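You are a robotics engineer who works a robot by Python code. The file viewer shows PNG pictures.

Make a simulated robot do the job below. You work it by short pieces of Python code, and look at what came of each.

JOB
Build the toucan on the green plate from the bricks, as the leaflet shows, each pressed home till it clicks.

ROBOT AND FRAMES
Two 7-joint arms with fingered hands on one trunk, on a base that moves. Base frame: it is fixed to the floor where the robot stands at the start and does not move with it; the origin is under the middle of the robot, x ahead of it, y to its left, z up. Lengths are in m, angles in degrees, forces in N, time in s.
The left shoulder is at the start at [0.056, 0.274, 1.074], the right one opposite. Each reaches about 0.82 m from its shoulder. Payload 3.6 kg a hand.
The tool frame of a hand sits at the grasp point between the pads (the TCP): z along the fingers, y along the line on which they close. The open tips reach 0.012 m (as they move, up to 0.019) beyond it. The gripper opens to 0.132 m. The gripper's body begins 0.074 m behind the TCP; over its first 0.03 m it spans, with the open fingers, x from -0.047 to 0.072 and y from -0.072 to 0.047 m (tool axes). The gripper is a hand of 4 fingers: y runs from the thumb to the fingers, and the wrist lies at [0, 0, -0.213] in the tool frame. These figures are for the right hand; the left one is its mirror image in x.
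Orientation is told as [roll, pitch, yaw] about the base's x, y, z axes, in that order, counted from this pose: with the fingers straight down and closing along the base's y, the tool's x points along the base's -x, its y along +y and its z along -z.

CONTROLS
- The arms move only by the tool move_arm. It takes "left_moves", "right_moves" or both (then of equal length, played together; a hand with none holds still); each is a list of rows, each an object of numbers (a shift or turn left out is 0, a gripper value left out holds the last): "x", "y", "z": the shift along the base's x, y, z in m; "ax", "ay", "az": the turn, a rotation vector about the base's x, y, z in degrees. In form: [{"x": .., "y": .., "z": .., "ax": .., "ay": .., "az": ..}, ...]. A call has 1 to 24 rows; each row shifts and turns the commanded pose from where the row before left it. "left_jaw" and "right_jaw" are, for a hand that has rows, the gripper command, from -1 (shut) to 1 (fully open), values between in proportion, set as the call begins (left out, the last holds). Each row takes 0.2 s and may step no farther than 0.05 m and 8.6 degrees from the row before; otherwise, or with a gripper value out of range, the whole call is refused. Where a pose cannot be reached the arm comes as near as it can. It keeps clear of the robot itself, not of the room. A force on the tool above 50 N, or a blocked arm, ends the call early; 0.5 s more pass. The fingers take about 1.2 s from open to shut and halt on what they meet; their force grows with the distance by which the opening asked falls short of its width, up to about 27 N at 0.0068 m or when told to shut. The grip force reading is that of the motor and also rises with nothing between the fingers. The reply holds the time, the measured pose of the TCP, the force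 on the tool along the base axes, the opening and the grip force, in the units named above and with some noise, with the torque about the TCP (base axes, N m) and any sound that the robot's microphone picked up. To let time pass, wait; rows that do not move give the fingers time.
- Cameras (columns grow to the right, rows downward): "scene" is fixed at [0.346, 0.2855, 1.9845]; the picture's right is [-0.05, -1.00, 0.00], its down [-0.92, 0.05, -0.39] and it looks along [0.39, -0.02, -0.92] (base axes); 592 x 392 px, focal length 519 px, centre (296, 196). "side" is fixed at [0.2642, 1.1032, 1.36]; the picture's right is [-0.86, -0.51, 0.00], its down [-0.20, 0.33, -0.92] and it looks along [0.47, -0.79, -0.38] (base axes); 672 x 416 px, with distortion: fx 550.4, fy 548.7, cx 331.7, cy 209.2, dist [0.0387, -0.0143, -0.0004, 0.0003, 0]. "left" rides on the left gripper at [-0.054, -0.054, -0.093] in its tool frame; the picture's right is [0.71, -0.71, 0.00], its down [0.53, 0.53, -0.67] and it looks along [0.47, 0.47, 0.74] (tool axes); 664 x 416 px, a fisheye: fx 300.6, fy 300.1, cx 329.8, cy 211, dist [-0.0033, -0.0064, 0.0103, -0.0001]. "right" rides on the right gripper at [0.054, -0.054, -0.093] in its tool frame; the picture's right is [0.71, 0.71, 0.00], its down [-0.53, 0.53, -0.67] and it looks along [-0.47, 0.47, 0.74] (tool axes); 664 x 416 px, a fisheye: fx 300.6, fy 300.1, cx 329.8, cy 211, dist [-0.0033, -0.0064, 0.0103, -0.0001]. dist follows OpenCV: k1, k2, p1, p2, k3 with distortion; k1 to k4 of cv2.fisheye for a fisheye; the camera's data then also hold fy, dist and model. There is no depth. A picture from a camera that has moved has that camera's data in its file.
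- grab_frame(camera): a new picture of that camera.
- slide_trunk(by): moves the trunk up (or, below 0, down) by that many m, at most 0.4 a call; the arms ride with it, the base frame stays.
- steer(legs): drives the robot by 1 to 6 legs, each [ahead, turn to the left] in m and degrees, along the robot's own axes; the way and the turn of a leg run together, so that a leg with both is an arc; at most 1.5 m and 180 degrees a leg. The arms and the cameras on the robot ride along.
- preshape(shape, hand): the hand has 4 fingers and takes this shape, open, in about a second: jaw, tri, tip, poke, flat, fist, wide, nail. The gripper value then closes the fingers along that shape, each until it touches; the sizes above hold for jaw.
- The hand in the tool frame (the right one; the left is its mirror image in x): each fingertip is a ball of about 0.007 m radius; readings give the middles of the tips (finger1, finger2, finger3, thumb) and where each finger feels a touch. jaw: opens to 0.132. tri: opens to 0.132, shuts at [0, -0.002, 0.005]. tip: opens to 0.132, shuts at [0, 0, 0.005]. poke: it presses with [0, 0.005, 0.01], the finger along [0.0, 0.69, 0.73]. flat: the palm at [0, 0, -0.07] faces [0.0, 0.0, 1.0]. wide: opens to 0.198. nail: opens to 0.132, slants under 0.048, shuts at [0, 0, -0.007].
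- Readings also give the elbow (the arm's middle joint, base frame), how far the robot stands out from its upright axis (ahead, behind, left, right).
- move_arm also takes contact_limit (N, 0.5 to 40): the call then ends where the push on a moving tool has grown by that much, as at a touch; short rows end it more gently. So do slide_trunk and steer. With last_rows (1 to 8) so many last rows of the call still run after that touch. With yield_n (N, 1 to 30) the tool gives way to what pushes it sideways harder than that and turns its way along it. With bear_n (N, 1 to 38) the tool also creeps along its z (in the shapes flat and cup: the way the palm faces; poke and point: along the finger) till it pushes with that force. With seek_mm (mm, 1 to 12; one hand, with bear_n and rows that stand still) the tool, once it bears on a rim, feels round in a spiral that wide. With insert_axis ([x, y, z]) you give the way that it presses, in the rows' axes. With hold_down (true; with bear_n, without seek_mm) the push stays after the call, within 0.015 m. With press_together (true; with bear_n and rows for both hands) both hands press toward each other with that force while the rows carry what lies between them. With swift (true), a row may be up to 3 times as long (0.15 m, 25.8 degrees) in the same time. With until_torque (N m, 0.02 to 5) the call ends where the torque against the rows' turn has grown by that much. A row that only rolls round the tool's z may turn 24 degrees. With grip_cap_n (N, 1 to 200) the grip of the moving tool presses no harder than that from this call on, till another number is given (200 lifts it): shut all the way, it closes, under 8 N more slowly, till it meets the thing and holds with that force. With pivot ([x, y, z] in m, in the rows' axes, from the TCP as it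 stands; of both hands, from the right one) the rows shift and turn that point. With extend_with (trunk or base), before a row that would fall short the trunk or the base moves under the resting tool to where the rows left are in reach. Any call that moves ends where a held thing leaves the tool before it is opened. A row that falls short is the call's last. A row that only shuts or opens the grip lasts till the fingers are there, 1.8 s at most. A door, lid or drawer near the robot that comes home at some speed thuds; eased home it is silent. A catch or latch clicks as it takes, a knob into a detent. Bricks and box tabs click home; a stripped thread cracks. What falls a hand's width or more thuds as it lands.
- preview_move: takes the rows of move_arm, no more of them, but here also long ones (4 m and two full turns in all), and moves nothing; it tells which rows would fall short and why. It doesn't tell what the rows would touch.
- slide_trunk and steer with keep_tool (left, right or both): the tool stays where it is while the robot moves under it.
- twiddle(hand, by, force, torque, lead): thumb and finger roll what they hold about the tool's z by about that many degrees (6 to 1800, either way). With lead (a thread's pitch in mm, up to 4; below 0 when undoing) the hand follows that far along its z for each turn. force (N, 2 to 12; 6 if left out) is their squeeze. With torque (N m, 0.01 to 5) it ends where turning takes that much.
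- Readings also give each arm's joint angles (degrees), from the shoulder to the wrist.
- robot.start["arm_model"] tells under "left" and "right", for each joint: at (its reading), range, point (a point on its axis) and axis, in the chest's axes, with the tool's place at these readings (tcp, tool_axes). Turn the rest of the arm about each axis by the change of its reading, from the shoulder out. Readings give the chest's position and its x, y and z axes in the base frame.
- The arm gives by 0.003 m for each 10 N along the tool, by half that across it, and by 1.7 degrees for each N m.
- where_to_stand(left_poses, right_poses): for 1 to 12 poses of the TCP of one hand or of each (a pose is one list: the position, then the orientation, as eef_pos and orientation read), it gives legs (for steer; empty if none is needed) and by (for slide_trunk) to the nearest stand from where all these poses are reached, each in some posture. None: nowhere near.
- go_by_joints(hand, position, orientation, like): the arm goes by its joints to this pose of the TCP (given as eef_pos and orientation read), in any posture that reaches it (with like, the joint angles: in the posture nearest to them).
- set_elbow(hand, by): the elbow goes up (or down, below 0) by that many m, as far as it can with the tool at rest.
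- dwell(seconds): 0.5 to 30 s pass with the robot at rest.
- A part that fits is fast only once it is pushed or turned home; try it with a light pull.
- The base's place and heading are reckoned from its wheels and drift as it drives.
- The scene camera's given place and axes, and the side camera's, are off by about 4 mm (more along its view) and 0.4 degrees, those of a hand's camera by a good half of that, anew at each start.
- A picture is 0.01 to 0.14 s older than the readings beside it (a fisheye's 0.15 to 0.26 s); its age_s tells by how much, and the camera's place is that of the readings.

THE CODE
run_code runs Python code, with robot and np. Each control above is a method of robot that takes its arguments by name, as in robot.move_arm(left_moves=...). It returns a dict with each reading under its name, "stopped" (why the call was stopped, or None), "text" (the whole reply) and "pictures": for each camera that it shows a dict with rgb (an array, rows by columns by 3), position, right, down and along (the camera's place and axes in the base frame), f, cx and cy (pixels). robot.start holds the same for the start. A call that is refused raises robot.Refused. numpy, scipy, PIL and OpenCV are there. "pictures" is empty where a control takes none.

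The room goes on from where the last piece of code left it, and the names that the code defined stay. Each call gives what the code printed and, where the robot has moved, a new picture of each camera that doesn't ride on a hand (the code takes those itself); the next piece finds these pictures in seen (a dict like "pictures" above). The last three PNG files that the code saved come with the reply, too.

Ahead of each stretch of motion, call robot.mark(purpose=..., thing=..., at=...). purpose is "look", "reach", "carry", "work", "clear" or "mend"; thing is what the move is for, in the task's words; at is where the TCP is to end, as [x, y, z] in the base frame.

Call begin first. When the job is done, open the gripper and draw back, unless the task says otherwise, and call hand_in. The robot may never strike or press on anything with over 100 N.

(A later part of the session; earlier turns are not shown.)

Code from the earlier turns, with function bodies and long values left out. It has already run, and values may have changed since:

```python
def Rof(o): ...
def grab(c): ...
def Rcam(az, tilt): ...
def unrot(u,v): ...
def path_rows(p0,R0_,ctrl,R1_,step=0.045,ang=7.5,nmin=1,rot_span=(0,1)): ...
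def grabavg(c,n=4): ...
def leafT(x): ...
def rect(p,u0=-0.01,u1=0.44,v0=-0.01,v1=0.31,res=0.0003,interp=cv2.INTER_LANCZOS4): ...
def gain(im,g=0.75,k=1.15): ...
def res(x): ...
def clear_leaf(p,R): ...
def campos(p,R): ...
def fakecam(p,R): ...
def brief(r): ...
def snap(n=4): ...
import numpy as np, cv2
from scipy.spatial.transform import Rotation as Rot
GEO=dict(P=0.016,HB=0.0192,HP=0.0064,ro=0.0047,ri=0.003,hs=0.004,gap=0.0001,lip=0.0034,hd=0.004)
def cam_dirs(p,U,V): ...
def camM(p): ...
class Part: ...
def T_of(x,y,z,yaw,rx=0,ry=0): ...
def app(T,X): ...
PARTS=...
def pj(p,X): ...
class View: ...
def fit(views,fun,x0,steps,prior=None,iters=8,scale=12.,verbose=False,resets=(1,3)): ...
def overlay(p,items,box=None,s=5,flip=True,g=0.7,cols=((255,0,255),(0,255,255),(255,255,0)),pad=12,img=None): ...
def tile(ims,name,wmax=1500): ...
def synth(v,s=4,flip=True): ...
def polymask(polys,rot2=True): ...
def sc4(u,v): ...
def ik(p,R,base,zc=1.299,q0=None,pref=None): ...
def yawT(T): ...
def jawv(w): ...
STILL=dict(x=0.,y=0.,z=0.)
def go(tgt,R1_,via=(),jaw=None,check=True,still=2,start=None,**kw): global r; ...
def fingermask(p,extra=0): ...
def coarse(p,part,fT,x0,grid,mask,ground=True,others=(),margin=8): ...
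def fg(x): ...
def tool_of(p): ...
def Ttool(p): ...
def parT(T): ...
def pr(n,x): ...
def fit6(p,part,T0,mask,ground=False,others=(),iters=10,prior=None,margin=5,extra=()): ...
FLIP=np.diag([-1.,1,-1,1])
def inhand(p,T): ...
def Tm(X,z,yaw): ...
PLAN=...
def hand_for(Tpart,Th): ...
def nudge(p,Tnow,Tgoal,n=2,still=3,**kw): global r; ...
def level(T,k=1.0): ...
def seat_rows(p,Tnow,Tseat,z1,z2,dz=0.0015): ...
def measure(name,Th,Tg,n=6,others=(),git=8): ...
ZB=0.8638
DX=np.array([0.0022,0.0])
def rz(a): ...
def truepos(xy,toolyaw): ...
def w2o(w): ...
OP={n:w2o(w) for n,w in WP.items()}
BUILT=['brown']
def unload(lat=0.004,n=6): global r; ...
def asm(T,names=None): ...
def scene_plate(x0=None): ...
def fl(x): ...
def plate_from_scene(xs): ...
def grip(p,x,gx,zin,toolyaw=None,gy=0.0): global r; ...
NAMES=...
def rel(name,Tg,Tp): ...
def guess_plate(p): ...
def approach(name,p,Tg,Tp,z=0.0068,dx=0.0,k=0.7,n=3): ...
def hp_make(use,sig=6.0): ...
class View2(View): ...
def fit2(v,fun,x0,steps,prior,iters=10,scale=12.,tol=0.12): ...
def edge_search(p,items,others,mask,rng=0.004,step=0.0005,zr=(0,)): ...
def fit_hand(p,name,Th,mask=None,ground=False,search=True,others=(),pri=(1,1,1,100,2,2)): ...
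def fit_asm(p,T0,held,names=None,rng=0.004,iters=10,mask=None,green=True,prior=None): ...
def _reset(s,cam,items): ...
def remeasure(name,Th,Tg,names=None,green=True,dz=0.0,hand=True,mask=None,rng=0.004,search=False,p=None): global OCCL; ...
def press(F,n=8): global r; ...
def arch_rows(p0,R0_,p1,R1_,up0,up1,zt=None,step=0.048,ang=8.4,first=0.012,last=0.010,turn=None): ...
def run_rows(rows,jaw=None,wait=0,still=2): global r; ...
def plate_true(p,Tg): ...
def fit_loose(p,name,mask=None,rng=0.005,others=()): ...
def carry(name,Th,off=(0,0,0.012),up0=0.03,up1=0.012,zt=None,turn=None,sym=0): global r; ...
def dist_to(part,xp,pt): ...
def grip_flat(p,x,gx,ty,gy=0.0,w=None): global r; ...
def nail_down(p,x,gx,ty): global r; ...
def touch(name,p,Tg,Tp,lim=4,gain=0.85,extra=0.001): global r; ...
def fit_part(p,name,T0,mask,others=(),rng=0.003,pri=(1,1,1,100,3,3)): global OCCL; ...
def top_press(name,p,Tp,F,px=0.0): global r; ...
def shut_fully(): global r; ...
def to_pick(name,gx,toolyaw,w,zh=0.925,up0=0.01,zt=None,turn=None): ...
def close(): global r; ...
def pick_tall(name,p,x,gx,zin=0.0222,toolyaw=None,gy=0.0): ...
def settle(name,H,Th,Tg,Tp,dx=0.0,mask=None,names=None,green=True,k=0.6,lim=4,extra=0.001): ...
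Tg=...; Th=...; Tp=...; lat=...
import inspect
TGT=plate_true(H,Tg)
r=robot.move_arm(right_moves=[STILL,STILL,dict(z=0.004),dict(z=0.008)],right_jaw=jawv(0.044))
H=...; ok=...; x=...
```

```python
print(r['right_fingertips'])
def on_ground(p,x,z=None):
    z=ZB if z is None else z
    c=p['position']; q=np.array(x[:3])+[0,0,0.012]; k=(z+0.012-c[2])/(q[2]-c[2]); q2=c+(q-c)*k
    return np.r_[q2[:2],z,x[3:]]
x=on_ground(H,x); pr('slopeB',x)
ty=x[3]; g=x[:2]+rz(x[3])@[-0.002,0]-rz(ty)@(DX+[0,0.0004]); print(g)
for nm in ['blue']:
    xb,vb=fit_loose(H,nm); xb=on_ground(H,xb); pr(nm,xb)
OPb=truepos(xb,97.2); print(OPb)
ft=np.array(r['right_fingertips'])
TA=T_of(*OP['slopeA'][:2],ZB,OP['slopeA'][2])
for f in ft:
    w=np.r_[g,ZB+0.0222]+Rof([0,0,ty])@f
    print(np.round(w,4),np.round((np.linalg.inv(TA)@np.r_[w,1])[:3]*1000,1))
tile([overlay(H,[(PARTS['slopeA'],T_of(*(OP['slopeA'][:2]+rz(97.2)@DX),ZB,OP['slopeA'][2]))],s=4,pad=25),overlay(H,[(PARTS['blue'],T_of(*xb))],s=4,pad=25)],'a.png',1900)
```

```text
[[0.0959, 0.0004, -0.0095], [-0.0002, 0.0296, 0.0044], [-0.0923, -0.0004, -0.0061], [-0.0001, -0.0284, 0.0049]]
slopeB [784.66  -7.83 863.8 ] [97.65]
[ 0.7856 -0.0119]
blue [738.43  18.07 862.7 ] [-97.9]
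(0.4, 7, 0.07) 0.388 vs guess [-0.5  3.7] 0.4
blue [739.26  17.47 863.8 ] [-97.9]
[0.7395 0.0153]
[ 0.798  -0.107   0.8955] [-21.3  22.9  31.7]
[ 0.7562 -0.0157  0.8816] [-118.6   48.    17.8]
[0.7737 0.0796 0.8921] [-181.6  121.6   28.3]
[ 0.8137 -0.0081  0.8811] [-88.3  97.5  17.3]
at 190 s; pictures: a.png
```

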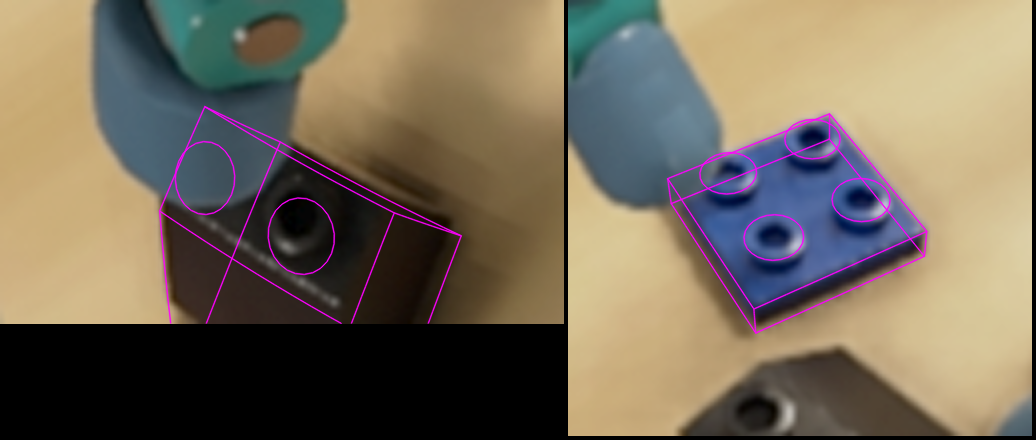

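```python
OP['blue']=np.array([0.7394,0.0137,-98.1])
ok,Th=pick_tall('slopeB',H,x,-0.002)
print(ok,parT(Th))
```

```text
time 191.2 | eef_pos [0.7845, -0.0117, 0.8856] | orientation [0.1, 0.0, 97.7] | ft_force [0.0, -0.3, -0.5] | moment [-0.02, -0.02, 0.03] | width 0.0459 | grasp_force 0.0 | joint angles [6.3, 80.4, -34.2, 94.7, 77.0, -63.1, -119.1] | elbow [0.6656, -0.2395, 1.237]
   >> right joints allow a turn about the tool's z of: [360.0, -50.0]
time 192.7 | eef_pos [0.7851, -0.0131, 0.8851] | orientation [0.1, 0.0, 97.7] | ft_force [0.4, -1.1, 0.3] | moment [-0.01, 0.0, 0.0] | width 0.029 | grasp_force 27.0 | joint angles [6.2, 80.5, -34.2, 94.7, 77.1, -63.0, -119.2] | elbow [0.6682, -0.2402, 1.2395]
   >> right_mean force: [-0.05, 0.02, 0.07]
   >> right_touch: [-, [-0.0004, 0.0171, 0.0034], -, [0.0001, -0.015, 0.0037]]
   >> right joints allow a turn about the tool's z of: [360.0, -50.0]
[[0.0884, 0.0005, -0.0026], [0.0005, 0.0204, 0.0033], [-0.088, 0.0001, -0.0027], [0.0, -0.0181, 0.0043]]
in hand [  5.11   2.2  -22.08] [0.84 0.42 0.35]
   cost (0.183, 10, 0.38) sd [0.25 0.35 0.38 0.49 0.6  0.28]
True [ 0.0051  0.0022 -0.0221  0.8355  0.4174  0.354 ]
at 193 s; pictures: scene, side, b.png
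```

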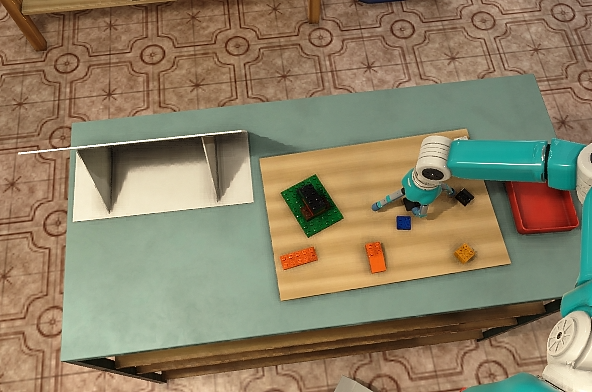

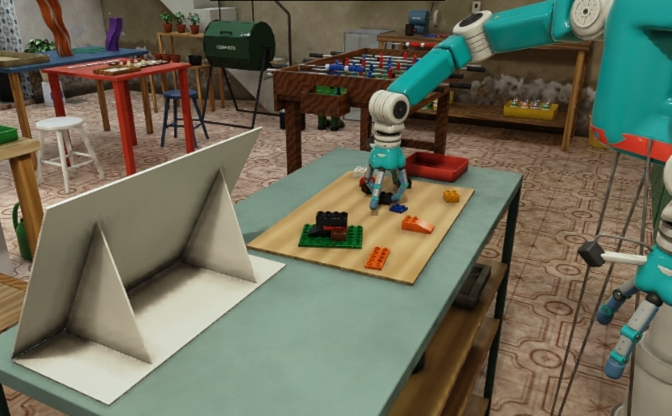

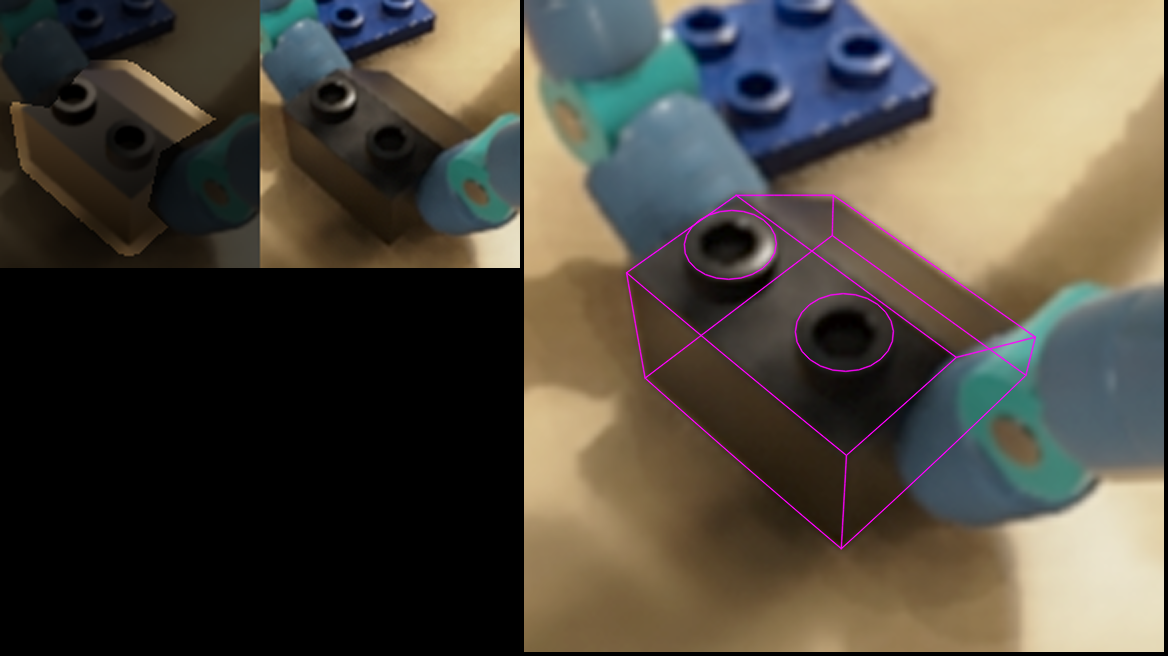

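```python
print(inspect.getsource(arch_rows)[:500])
print(GEO)
SZ={'green':(128,96,6.4),'brown':(64,32,19.2),'tail':(48,32,19.2),'red':(48,32,6.4),'body':(64,32,19.2),'slopeB':(32,32,19.2),'white':(32,32,19.2),'neck':(32,16,19.2),'yellow':(32,32,19.2),'jaw':(80,32,6.4),'blue':(32,32,6.4),'slopeA':(32,32,19.2),'beak':(64,32,19.2),'spare':(32,32,19.2)}
def boxes(skip=()):
    B=[(n,TGT@PLAN[n]) for n in BUILT]+[('green',TGT)]
    B+=[(n,T_of(*OP[n][:2],ZB,OP[n][2])) for n in SZ if n not in BUILT and n!='green' and n not in skip]
    return B
def bdist(n,T,P):
    q=(np.linalg.inv(T)@np.c_[P,np.ones(len(P))].T).T[:,:3]*1000; s=SZ[n]; h=s[2]+3.6
    d=np.abs(q-[0,0,h/2])-np.array([s[0]/2,s[1]/2,h/2]); return np.linalg.norm(np.maximum(d,0),axis=1)+np.minimum(d.max(1),0)
def clearance(rows,p0,R0_,held=None,Th=None,skip=(),w=0.032):
    p=np.array(p0,float); R=R0_.copy(); out={}
    tips=np.array([[s*a,0,0.0095] for s in(1,-1) for a in(0.076,0.09)]+[[0,s*(w/2+0.004),0.0095] for s in(1,-1)])
    for i,q in enumerate(rows):
        for k in range(4):
            p=p+np.array([q.get(c,0) for c in 'xyz'])/4; R=Rot.from_rotvec(np.radians([q.get(c,0) for c in('ax','ay','az')])/4).as_matrix()@R
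            P=p+tips@R.T
            if held:
                Tt=np.eye(4); Tt[:3,:3]=R; Tt[:3,3]=p; s=np.array(SZ[held])/1000
                C=np.array([[a*s[0]/2,b*s[1]/2,0,1] for a in np.linspace(-1,1,5) for b in(-1,0,1)]); C=(Tt@FLIP@Th@C.T).T[:,:3]
            for n,T in boxes(skip+((held,) if held else ())):
                d=bdist(n,T,P).min()-7
                if d<out.get(('tips',n),(99,))[0]: out['tips',n]=(round(d,1),i)
                if held:
                    d=bdist(n,T,C).min()
                    if d<out.get(('held',n),(99,))[0]: out['held',n]=(round(d,1),i)
    o={k:v for k,v in out.items() if v[0]<16}; print('near:',o,'of',len(rows)); return min([v[0] for v in out.values()])
def carry_rows(name,Th,off=(0,0,0.012),up0=0.03,up1=0.012,zt=None,turn=None,sym=0):
    Tp=TGT@T_of(*off,0)@PLAN[name]@T_of(0,0,0,sym); x=parT(Th); Hh=Tp@np.linalg.inv(T_of(*x[:4])); ty=yawT(Hh)
    tg=Hh[:3,3]+np.r_[rz(ty)@DX,0]
    p0,R_0=tool_of(grab('right'))
    rows=arch_rows(p0,R_0,tg,Rof([0,0,ty]),up0,up1,zt,turn=turn,first=0.008)
    print('to',tg,ty); return clearance(rows,p0,R_0,name,Th)
c=carry_rows('slopeB',Th,off=(0,0,0.0115),up0=0.035,zt=0.98)
```

```text
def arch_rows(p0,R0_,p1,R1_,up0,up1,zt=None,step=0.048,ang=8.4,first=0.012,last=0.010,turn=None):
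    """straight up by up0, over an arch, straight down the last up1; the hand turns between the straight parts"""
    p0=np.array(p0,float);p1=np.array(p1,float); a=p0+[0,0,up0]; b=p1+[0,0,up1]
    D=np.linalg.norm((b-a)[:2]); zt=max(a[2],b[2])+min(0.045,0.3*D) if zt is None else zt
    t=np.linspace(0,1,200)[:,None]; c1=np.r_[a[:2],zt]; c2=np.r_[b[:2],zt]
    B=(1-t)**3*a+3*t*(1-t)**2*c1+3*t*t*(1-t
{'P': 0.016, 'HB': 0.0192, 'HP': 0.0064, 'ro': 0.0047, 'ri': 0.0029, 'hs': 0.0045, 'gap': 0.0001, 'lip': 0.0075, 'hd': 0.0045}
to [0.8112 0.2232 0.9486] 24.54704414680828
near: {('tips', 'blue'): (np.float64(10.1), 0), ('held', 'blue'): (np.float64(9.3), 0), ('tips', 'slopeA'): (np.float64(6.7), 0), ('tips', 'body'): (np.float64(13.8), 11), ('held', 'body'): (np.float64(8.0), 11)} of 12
at 193 s; pictures: none, as the robot has not moved
```

```python
ok=carry('slopeB',Th,off=(0,0,0.0115),up0=0.035,zt=0.98)
H=snap(6); H,Th,Tg,Tp=remeasure('slopeB',Th,guess_plate(H),p=H)
tile([H['rgb'],overlay(H,asm(Tg)+[(PARTS['slopeB'],Tp)],s=3,pad=10)],'a.png',1900)
```

```text
to [0.8112 0.2232 0.9486] 24.54704414680828
15 rows
time 195.9 | eef_pos [0.8122, 0.2212, 0.9487] | orientation [0.3, 0.0, 24.9] | ft_force [0.1, -0.4, 0.2] | moment [-0.02, -0.02, 0.03] | width 0.029 | grasp_force 26.4 | joint angles [44.8, 51.5, -38.3, 65.4, 65.6, -87.6, -45.8] | elbow [0.6827, -0.0384, 1.1888]
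   >> right_mean force: [-0.2, -0.13, 0.15]
   >> right_touch: [-, [0.0001, 0.0173, 0.0042], -, [0.0001, -0.0146, 0.0041]]
   >> right joints allow a turn about the tool's z of: [270.0, -130.0]
plate [801.38 219.83 864.41] [-154.54    0.18   -0.44]
   search [ 1.  -0.5  0.8] 0.332 cost (0.505, 4, 0.04) sd [0.03 0.05 0.09 0.04 0.05 0.05]
in hand [  4.75   1.48 -21.57] [-0.41 -0.38  0.59]
   cost (0.209, 7, 0.07) sd [0.14 0.17 0.22 0.29 0.31 0.22]
REL to seat (part axes) [-0.87 -1.87 11.91] [-1.18  0.11  0.36]
at 196 s; pictures: scene, side, a.png
```

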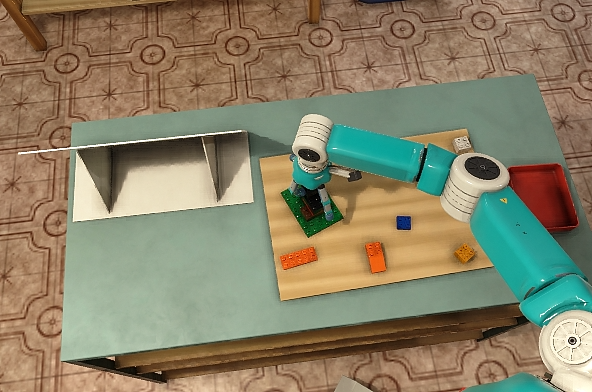

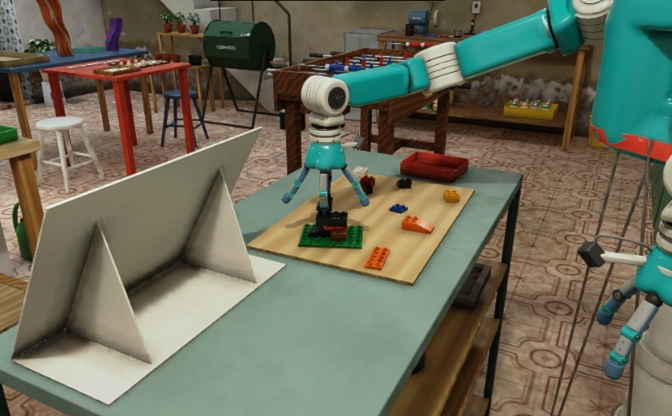

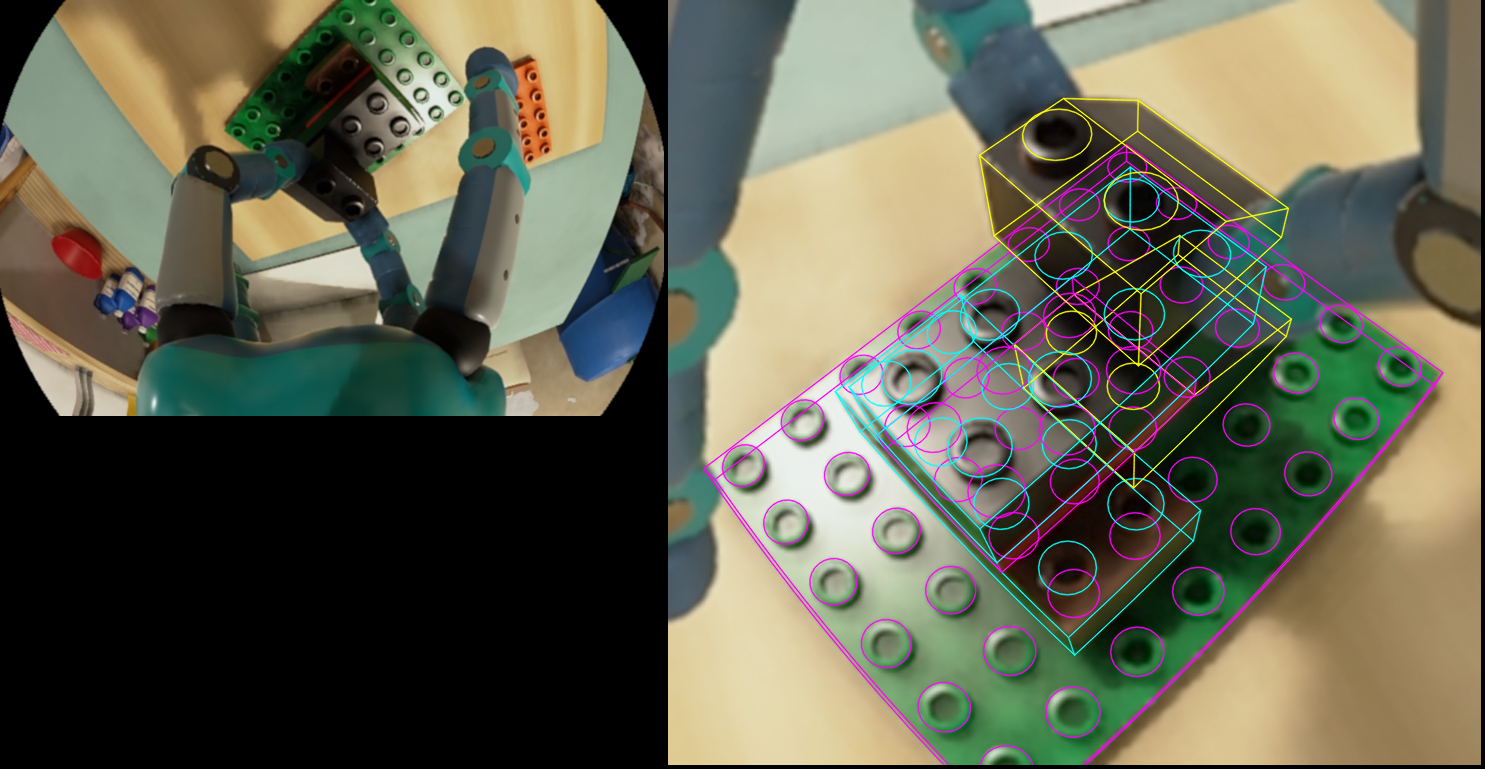

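```python
ok,H,Th,Tg,Tp=settle('slopeB',H,Th,Tg,Tp)
print(ok)
tile([overlay(H,[(PARTS['body'],Tg@PLAN['body']),(PARTS['slopeB'],Tp)],s=4,pad=15),overlay(H,[(PARTS['slopeB'],Tg@PLAN['slopeB'])],s=4,pad=15)],'a.png',1900)
```

```text
shift [-0.05  1.95 -4.74] turn [ 0.04 -0.21  1.18]
time 197.2 | eef_pos [0.8117, 0.2232, 0.944] | orientation [0.0, -0.1, 25.7] | ft_force [-0.3, 0.0, -0.2] | moment [-0.01, 0.04, 0.01] | width 0.029 | grasp_force 27.3 | joint angles [44.9, 50.9, -38.8, 64.5, 65.1, -87.0, -46.7] | elbow [0.6818, -0.035, 1.1856]
   >> right_mean force: [0.06, -0.07, 0.1]
   >> right_touch: [-, [-0.0002, 0.0173, 0.0034], -, [0.0002, -0.0151, 0.0037]]
   >> right joints allow a turn about the tool's z of: [270.0, -120.0]
plate [800.86 221.16 865.09] [-154.48    0.32   -0.44]
   search [-0.5  1.   1.5] 0.336 cost (0.508, 6, 0.04) sd [0.03 0.04 0.09 0.04 0.05 0.05]
in hand [  4.63   1.37 -21.38] [-0.37 -0.38  0.62]
   cost (0.221, 6, 0.05) sd [0.14 0.19 0.22 0.31 0.37 0.23]
REL to seat (part axes) [ 0.11 -0.77  6.81] [-0.28 -0.1   0.17]
correction [-0.36  0.52 -1.01] 0.28
time 199.7 | eef_pos [0.8126, 0.2244, 0.9394] | orientation [0.1, -0.1, 26.1] | ft_force [-1.2, 0.2, 2.2] | moment [-0.04, 0.01, -0.05] | width 0.029 | grasp_force 26.8 | joint angles [45.1, 50.1, -39.1, 63.1, 64.8, -86.2, -47.8] | elbow [0.6811, -0.0333, 1.1847]
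   >> right_touch: [-, [0.0001, 0.0173, 0.0041], -, [0.0002, -0.0159, 0.0046]]
   >> right joints allow a turn about the tool's z of: [270.0, -120.0]
   >> stopped in row 8 (right hand): the force on the tool changed by as much as was asked; the commanded pose now lies on the row's line, as far along as the tool got
plate [801.   220.17 864.41] [-154.16    0.3    -0.41]
   search [ 0.  -1.  -0.8] 0.324 cost (0.502, 3, 0.09) sd [0.03 0.04 0.08 0.04 0.05 0.05]
in hand [  4.61   1.54 -21.24] [-0.39 -0.19  0.84]
   cost (0.206, 3, 0.09) sd [0.13 0.18 0.19 0.32 0.38 0.24]
REL to seat (part axes) [0.67 0.56 1.58] [-0.22  0.13  0.44]
True
at 200 s; pictures: scene, side, a.png
```

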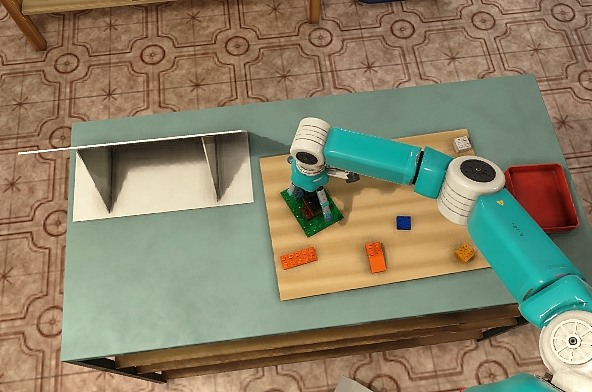

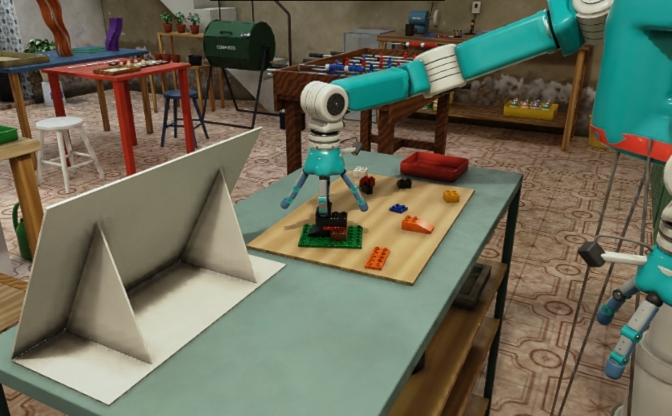

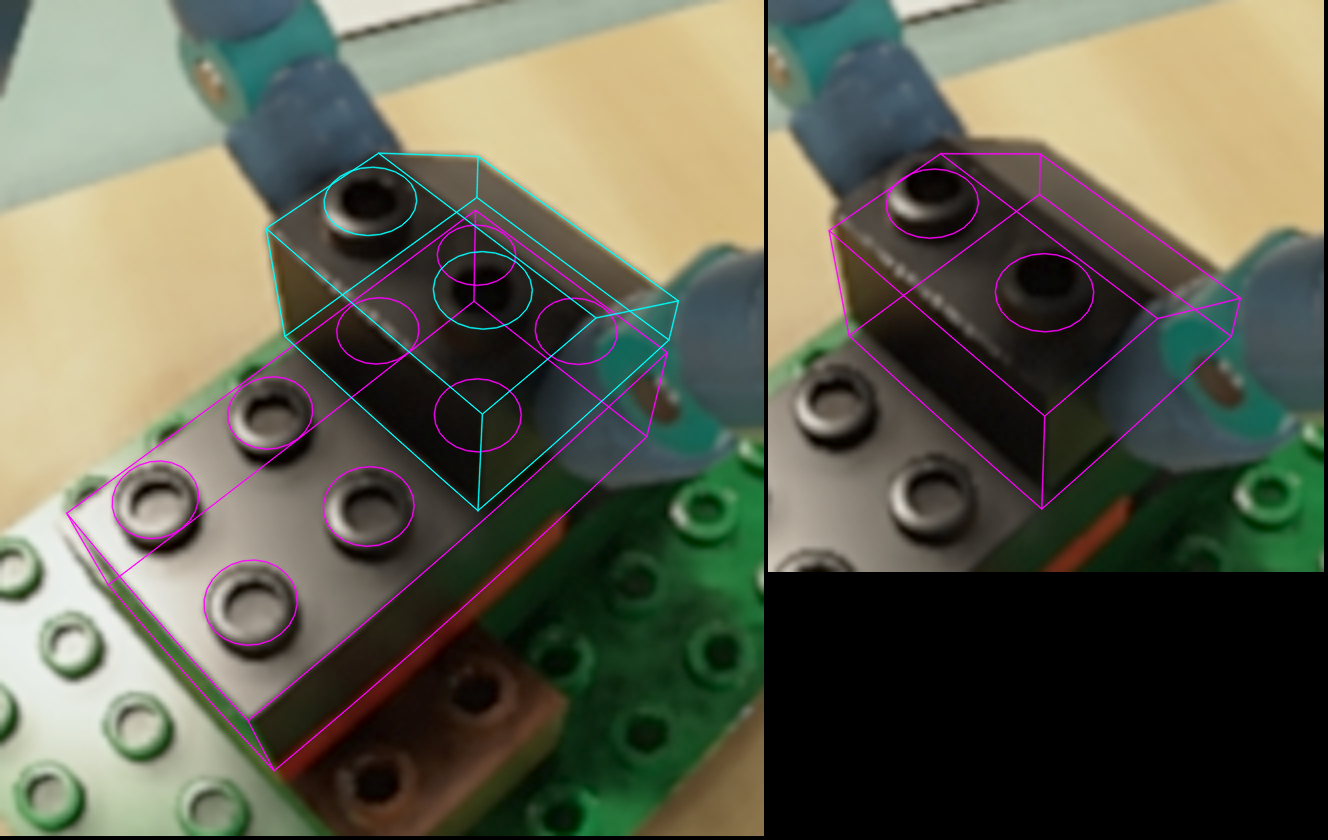

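```python
robot.mark(purpose='work',thing=NAMES['slopeB'],at=[0.8126,0.2244,0.934])
clicked,lat=press(26)
H,Th,Tg,Tp=remeasure('slopeB',Th,Tg,dz=0.002,search=True)
print(clicked)
tile([overlay(H,[(PARTS['body'],Tg@PLAN['body']),(PARTS['slopeB'],Tp)],s=4,pad=15),overlay(H,[(PARTS['slopeB'],Tg@PLAN['slopeB'])],s=4,pad=15)],'a.png',1900)
```

```text
time 201.4 | eef_pos [0.8114, 0.2232, 0.9337] | orientation [0.4, -0.9, 26.0] | ft_force [5.3, -0.8, 25.1] | moment [-0.04, -0.03, 0.04] | width 0.0313 | grasp_force 27.0 | joint angles [44.4, 49.8, -39.0, 63.0, 64.1, -84.9, -47.8] | elbow [0.68, -0.0298, 1.1784]
   >> right_mean force: [4.46, 0.51, 23.88]
   >> right_touch: [-, [0.0002, 0.0174, 0.0031], -, [0.0001, -0.0147, 0.0027]]
   >> right joints allow a turn about the tool's z of: [270.0, -120.0]
   >> heard: click
[[0.0795, 0.0007, 0.0028], [-0.0004, 0.0194, 0.0031], [-0.081, 0.0001, 0.0022], [0.0004, -0.0183, 0.0032]]
plate [800.7  221.6  864.89] [-154.13    0.41   -0.38]
   search [-0.5  1.   1.5] 0.342 cost (0.521, 6, 0.01) sd [0.03 0.04 0.08 0.04 0.05 0.05]
in hand [  4.88   1.67 -18.79] [-0.36 -0.63  1.73]
   cost (0.177, 6, 0.05) sd [0.16 0.22 0.24 0.33 0.35 0.23]
REL to seat (part axes) [ 0.63  0.53 -1.46] [-0.28  0.09  0.47]
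True
at 201 s; pictures: scene, side, a.png
```

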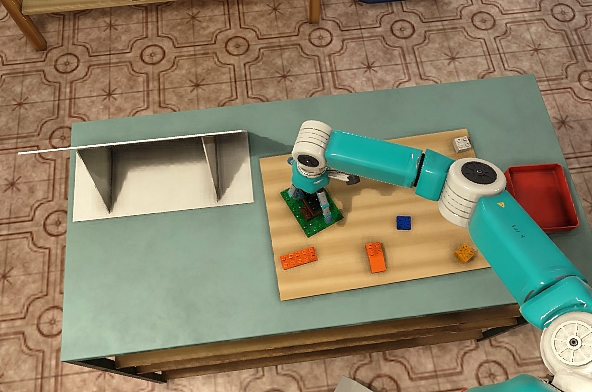

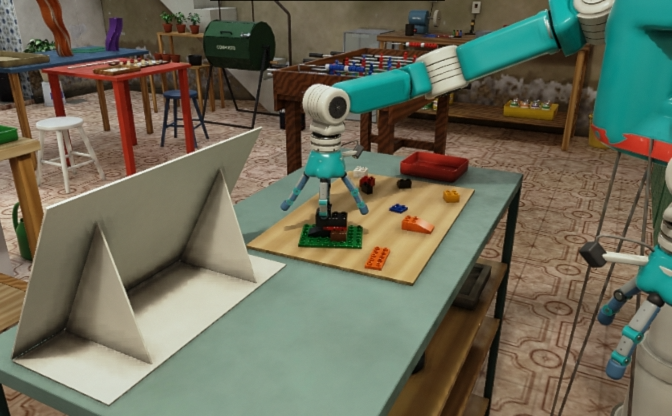

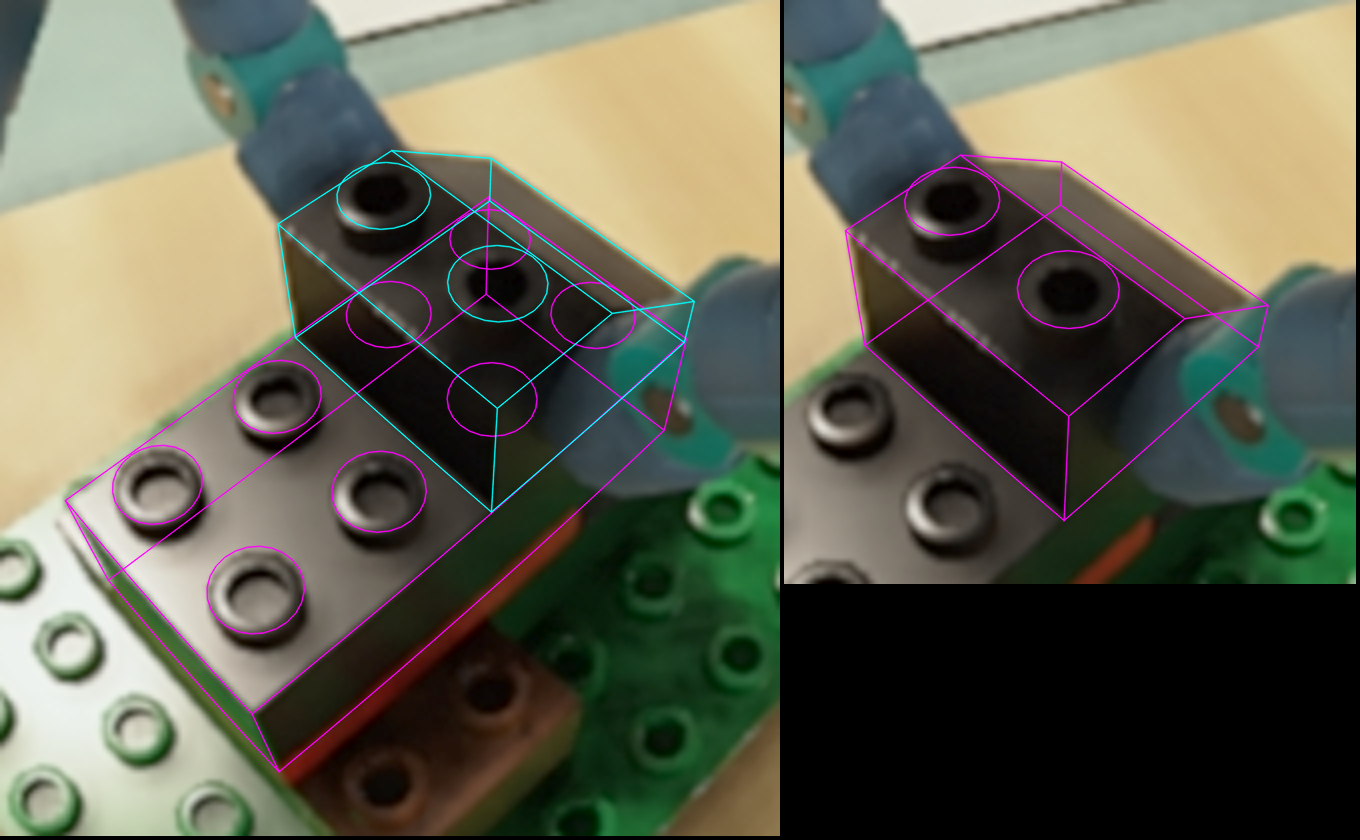

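```python
def release(name,lat,w=0.044):
    global r,TGT
    TGT=plate_true(H,Tg); BUILT.append(name); print(parT(TGT))
    p=np.array(r['right_eef_pos'])
    robot.mark(purpose='clear',thing=NAMES[name],at=list(map(float,p+[0,0,0.016])))
    unload(lat)
    if abs(r['right_ft_force'][2])>5: print('still loaded'); return False
    r=robot.move_arm(right_moves=[STILL,STILL,dict(z=0.004),dict(z=0.008)],right_jaw=jawv(w)); brief(r)
    return r['stopped'] is None and abs(r['right_ft_force'][2])<2
def pick_rows(name,gx,toolyaw,w,zh=0.925,up0=0.01,zt=None,turn=None):
    o=OP[name]; g=o[:2]+rz(o[2])@[gx,0]; p0,R_0=tool_of(grab('right'))
    rows=arch_rows(p0,R_0,[g[0],g[1],zh],Rof([0,0,toolyaw]),up0,0.003,zt,turn=turn,first=0.02)
    return clearance(rows,p0,R_0,w=w)
OP['white'][2]=10.3
if release('slopeB',lat):
    c=pick_rows('white',0,10.3,0.046,up0=0.02,zt=0.985)
    if c>2:
        ok=to_pick('white',0,10.3,0.046,up0=0.02,zt=0.985)
        H=snap(6); x,v=fit_loose(H,'white'); x=on_ground(H,x); pr('white',x)
        tile([H['rgb'],synth(v,2),overlay(H,[(PARTS['white'],T_of(*x))],s=4,pad=25)],'a.png',1900)
```

```text
[   0.7987    0.2206    0.8638 -154.1283    0.        0.    ]
time 202.9 | eef_pos [0.8113, 0.2242, 0.9344] | orientation [0.0, 0.0, 26.0] | ft_force [-1.0, 0.2, 0.9] | moment [-0.01, 0.0, 0.02] | width 0.0304 | grasp_force 27.5 | joint angles [44.8, 49.8, -39.0, 62.9, 64.5, -86.0, -47.9] | elbow [0.6804, -0.0334, 1.1823]
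   >> right_mean force: [-0.48, -0.12, 2.38]
   >> right_touch: [-, [0.0, 0.0175, 0.0041], -, [0.0003, -0.0147, 0.0041]]
   >> right joints allow a turn about the tool's z of: [270.0, -120.0]
time 205.1 | eef_pos [0.8125, 0.2253, 0.9464] | orientation [0.0, -0.1, 26.0] | ft_force [-0.2, -0.4, -0.3] | moment [0.0, 0.0, 0.02] | width 0.044 | grasp_force 0.1 | joint angles [45.4, 50.6, -38.6, 63.9, 65.0, -87.3, -47.6] | elbow [0.6808, -0.0374, 1.1853]
   >> right joints allow a turn about the tool's z of: [270.0, -120.0]
near: {('tips', 'slopeB'): (np.float64(2.4), 0)} of 11
13 rows
time 207.8 | eef_pos [0.9269, -0.159, 0.9249] | orientation [-0.1, 0.0, 10.4] | ft_force [-0.6, 0.5, 0.5] | moment [0.03, 0.01, 0.02] | width 0.0471 | grasp_force 0.1 | joint angles [3.5, 78.0, -16.8, 55.0, 87.7, -72.1, -76.3] | elbow [0.6637, -0.2416, 1.2303]
   >> right_mean force: [0.01, -0.21, -0.36]
   >> right joints allow a turn about the tool's z of: [250.0, -90.0]
white [ 929.42 -156.38  864.34] [10.08]
(0.388, 3, 0.06) 0.406 vs guess [ 0.6 -0.4] -0.2
white [ 929.6  -156.14  863.8 ] [10.08]
at 208 s; pictures: scene, side, a.png
```

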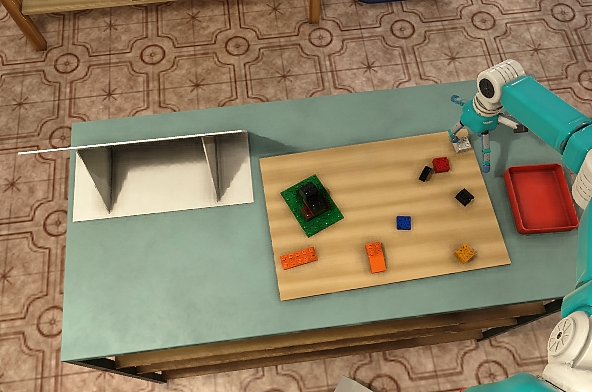

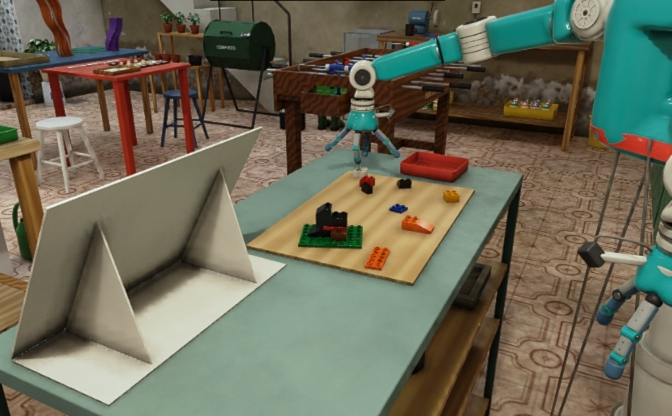

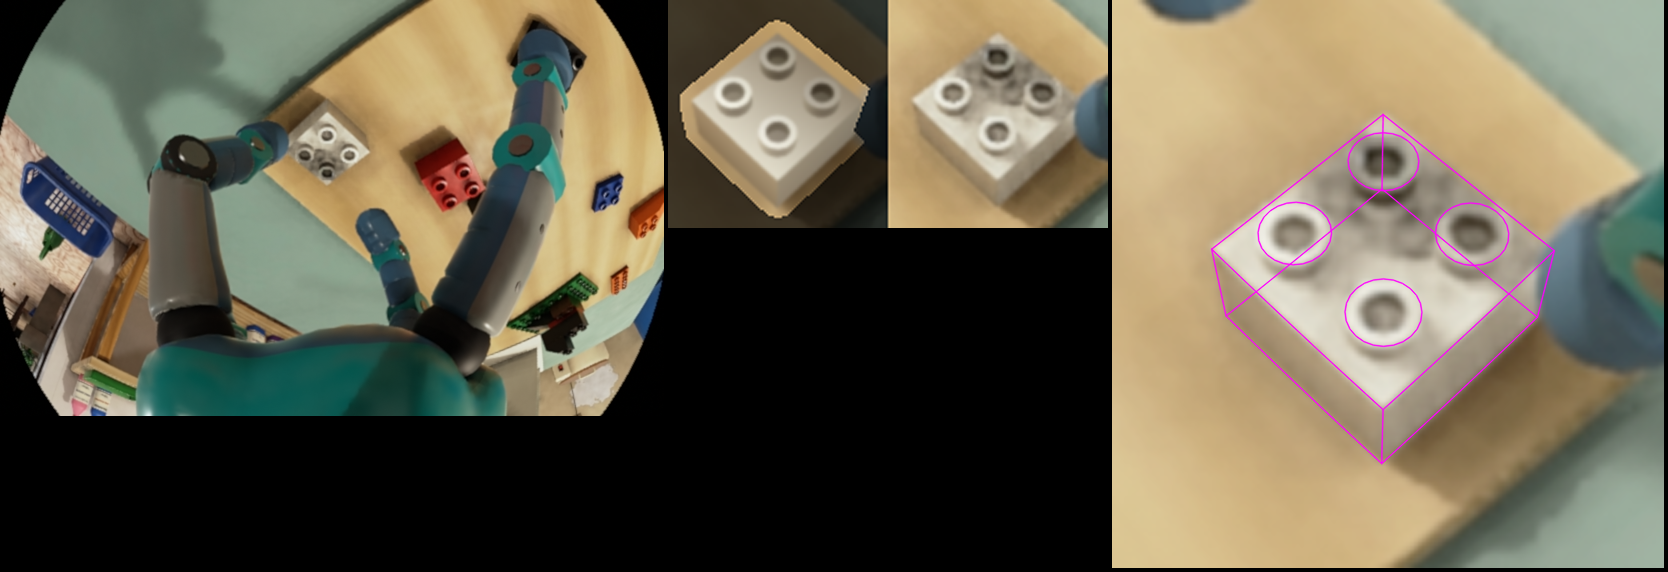

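```python
ok,Th=pick_tall('white',H,x,0.0)
if ok:
    c=carry_rows('white',Th,off=(0.005,0,0.0115),up0=0.035,up1=0.015,zt=0.985)
    if c>2:
        ok=carry('white',Th,off=(0.005,0,0.0115),up0=0.035,up1=0.015,zt=0.985)
        H=snap(6); H,Th,Tg,Tp=remeasure('white',Th,guess_plate(H),p=H)
        tile([H['rgb'],overlay(H,[(PARTS['green'],Tg),(PARTS['slopeB'],Tg@PLAN['slopeB']),(PARTS['white'],Tp)],s=3,pad=10)],'a.png',1900)
```

```text
time 209.0 | eef_pos [0.9274, -0.1568, 0.8854] | orientation [-0.1, 0.1, 9.9] | ft_force [0.0, -0.3, -0.2] | moment [-0.03, -0.02, 0.01] | width 0.0471 | grasp_force 0.2 | joint angles [7.9, 72.1, -19.4, 47.3, 84.3, -69.8, -79.4] | elbow [0.6627, -0.224, 1.202]
   >> right joints allow a turn about the tool's z of: [250.0, -90.0]
time 210.3 | eef_pos [0.9274, -0.1566, 0.8856] | orientation [-0.1, 0.1, 9.9] | ft_force [0.3, 0.0, -0.3] | moment [0.0, -0.02, 0.0] | width 0.0282 | grasp_force 27.8 | joint angles [7.8, 72.2, -19.4, 47.4, 84.3, -69.8, -79.3] | elbow [0.6627, -0.224, 1.202]
   >> right_mean force: [0.22, 0.2, 0.16]
   >> right_touch: [-, [-0.0006, 0.0154, 0.0053], -, [0.0004, -0.0157, 0.0045]]
   >> right joints allow a turn about the tool's z of: [250.0, -90.0]
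[[0.0941, 0.0, -0.0064], [-0.0005, 0.0197, 0.0045], [-0.0932, -0.0001, -0.0072], [-0.0001, -0.0193, 0.0042]]
in hand [  1.57   0.06 -21.11] [ 0.28  0.36 -0.1 ]
   cost (0.361, 4, 0.11) sd [0.13 0.15 0.15 0.17 0.26 0.24]
to [0.7804 0.2117 0.9476] 25.59263253113339
near: {('tips', 'body'): (np.float64(13.2), 11), ('held', 'body'): (np.float64(8.1), 11), ('tips', 'slopeB'): (np.float64(13.7), 11), ('held', 'slopeB'): (np.float64(2.7), 11)} of 12
to [0.7804 0.2117 0.9476] 25.59263253113339
15 rows
time 213.5 | eef_pos [0.7804, 0.2112, 0.9486] | orientation [0.5, -0.2, 25.7] | ft_force [0.5, 0.5, -0.6] | moment [0.0, -0.01, 0.02] | width 0.0286 | grasp_force 26.7 | joint angles [39.9, 53.7, -36.9, 76.9, 65.1, -88.8, -39.7] | elbow [0.6815, -0.0633, 1.1793]
   >> right_mean force: [0.31, -0.27, -0.46]
   >> right_touch: [-, [0.0001, 0.0148, 0.005], -, [0.0001, -0.016, 0.0045]]
   >> right joints allow a turn about the tool's z of: [280.0, -130.0]
plate [801.35 220.1  864.06] [-154.04    0.09   -0.56]
   search [ 1.  -1.5  0.8] 0.346 cost (0.372, 7, 0.05) sd [0.06 0.07 0.09 0.05 0.08 0.08]
in hand [  1.61  -0.4  -19.19] [-0.11 -0.07 -0.78]
   cost (0.565, 6, 0.08) sd [0.08 0.1  0.14 0.18 0.23 0.19]
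REL to seat (part axes) [-5.98  1.67 14.12] [-0.39  0.37 -1.39]
at 214 s; pictures: scene, side, b.png, a.png
```

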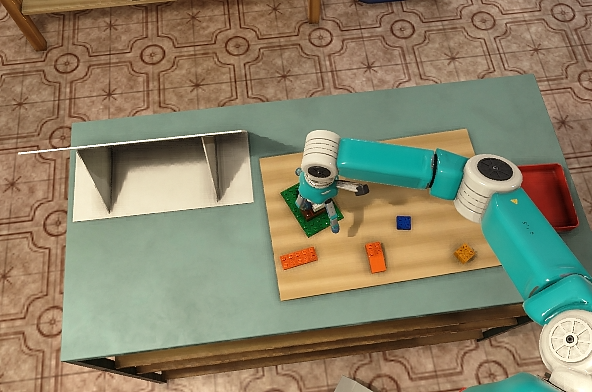

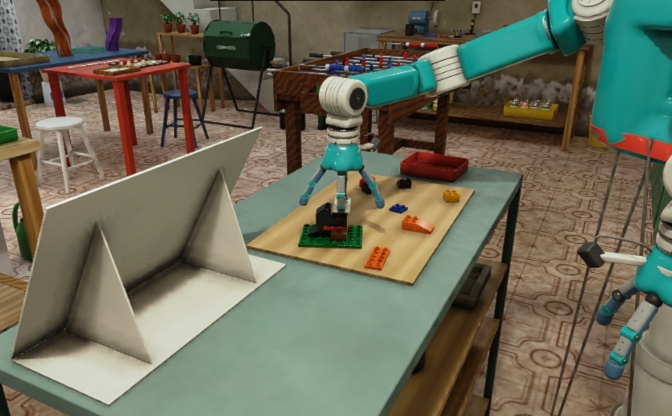

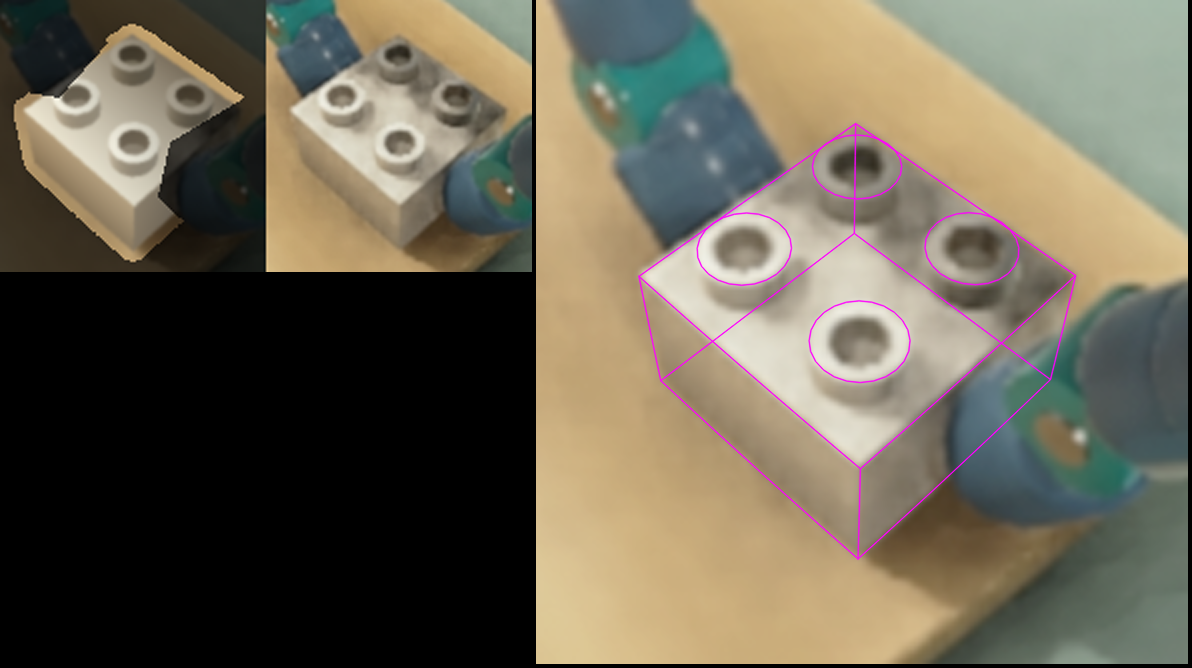

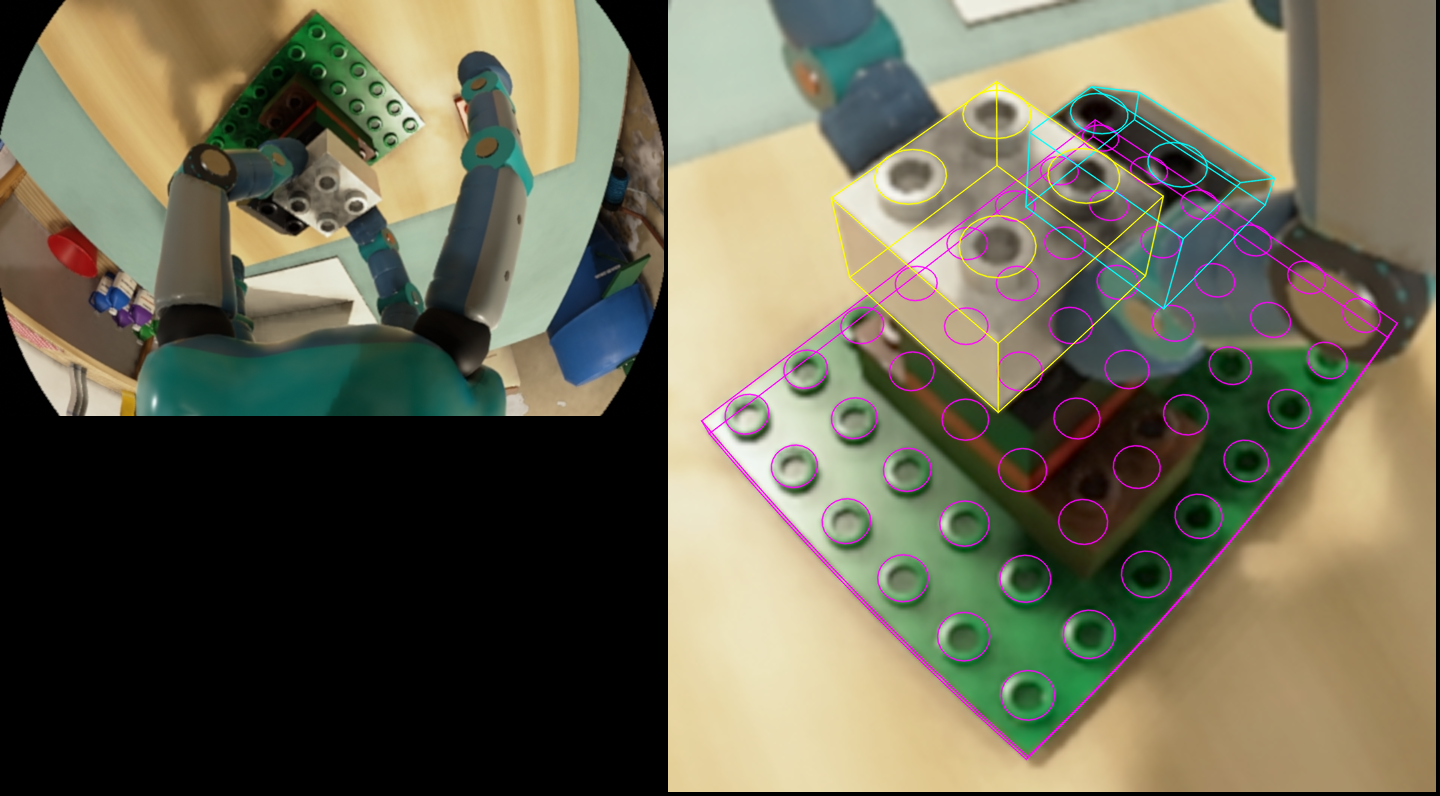

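```python
ok,H,Th,Tg,Tp=settle('white',H,Th,Tg,Tp,dx=0.001)
print(ok)
def look(name,prev,s=4):
    tile([overlay(H,[(PARTS[n],Tg@PLAN[n]) for n in prev]+[(PARTS[name],Tp)],s=s,pad=15),overlay(H,[(PARTS[name],Tg@PLAN[name])],s=s,pad=25)],'a.png',1900)
look('white',['body','slopeB'])
```

```text
shift [ 5.38  0.81 -6.95] turn [-0.56  0.66  0.39]
time 214.8 | eef_pos [0.785, 0.2142, 0.9401] | orientation [-0.1, 0.6, 26.1] | ft_force [0.6, -1.1, -0.4] | moment [0.02, 0.01, -0.01] | width 0.0286 | grasp_force 27.1 | joint angles [40.9, 52.4, -37.6, 73.2, 64.9, -88.4, -42.1] | elbow [0.6824, -0.055, 1.1771]
   >> right_mean force: [-0.1, 0.27, -0.15]
   >> right_touch: [-, [0.0, 0.0152, 0.0055], -, [0.0, -0.016, 0.004]]
   >> right joints allow a turn about the tool's z of: [280.0, -130.0]
plate [801.76 220.08 863.64] [-154.11    0.14   -0.54]
   search [ 0.5  0.  -0.8] 0.36 cost (0.356, 4, 0.03) sd [0.06 0.07 0.08 0.05 0.07 0.07]
in hand [  1.57  -0.4  -19.1 ] [-0.15 -0.02 -0.8 ]
   cost (0.57, 2, 0.07) sd [0.07 0.09 0.12 0.17 0.23 0.18]
REL to seat (part axes) [-0.35  0.62  6.23] [ 0.09  0.1  -0.66]
correction [ 0.49 -0.35 -0.43] -0.09
time 216.9 | eef_pos [0.7852, 0.2133, 0.9373] | orientation [-0.1, 0.5, 26.1] | ft_force [0.2, -0.9, 0.7] | moment [-0.02, -0.03, 0.0] | width 0.0287 | grasp_force 26.8 | joint angles [40.7, 52.2, -37.7, 72.9, 64.7, -88.0, -42.2] | elbow [0.6806, -0.0586, 1.1776]
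   >> right_touch: [-, [-0.0003, 0.0155, 0.0051], -, [0.0007, -0.0163, 0.0032]]
   >> right joints allow a turn about the tool's z of: [280.0, -130.0]
   >> stopped in row 8 (right hand): the force on the tool changed by as much as was asked; the commanded pose now lies on the row's line, as far along as the tool got
plate [799.04 222.22 863.79] [-154.09    0.3    -0.34]
   search [-2.5  2.   0. ] 0.35 cost (0.353, 5, 0.04) sd [0.06 0.07 0.08 0.05 0.07 0.07]
in hand [  1.43  -0.32 -18.62] [-0.01  0.22 -0.69]
   cost (0.551, 4, 0.03) sd [0.08 0.1  0.14 0.17 0.23 0.18]
REL to seat (part axes) [-0.28 -0.31  4.08] [ 0.17  0.52 -0.48]
True
at 217 s; pictures: scene, side, a.png
```

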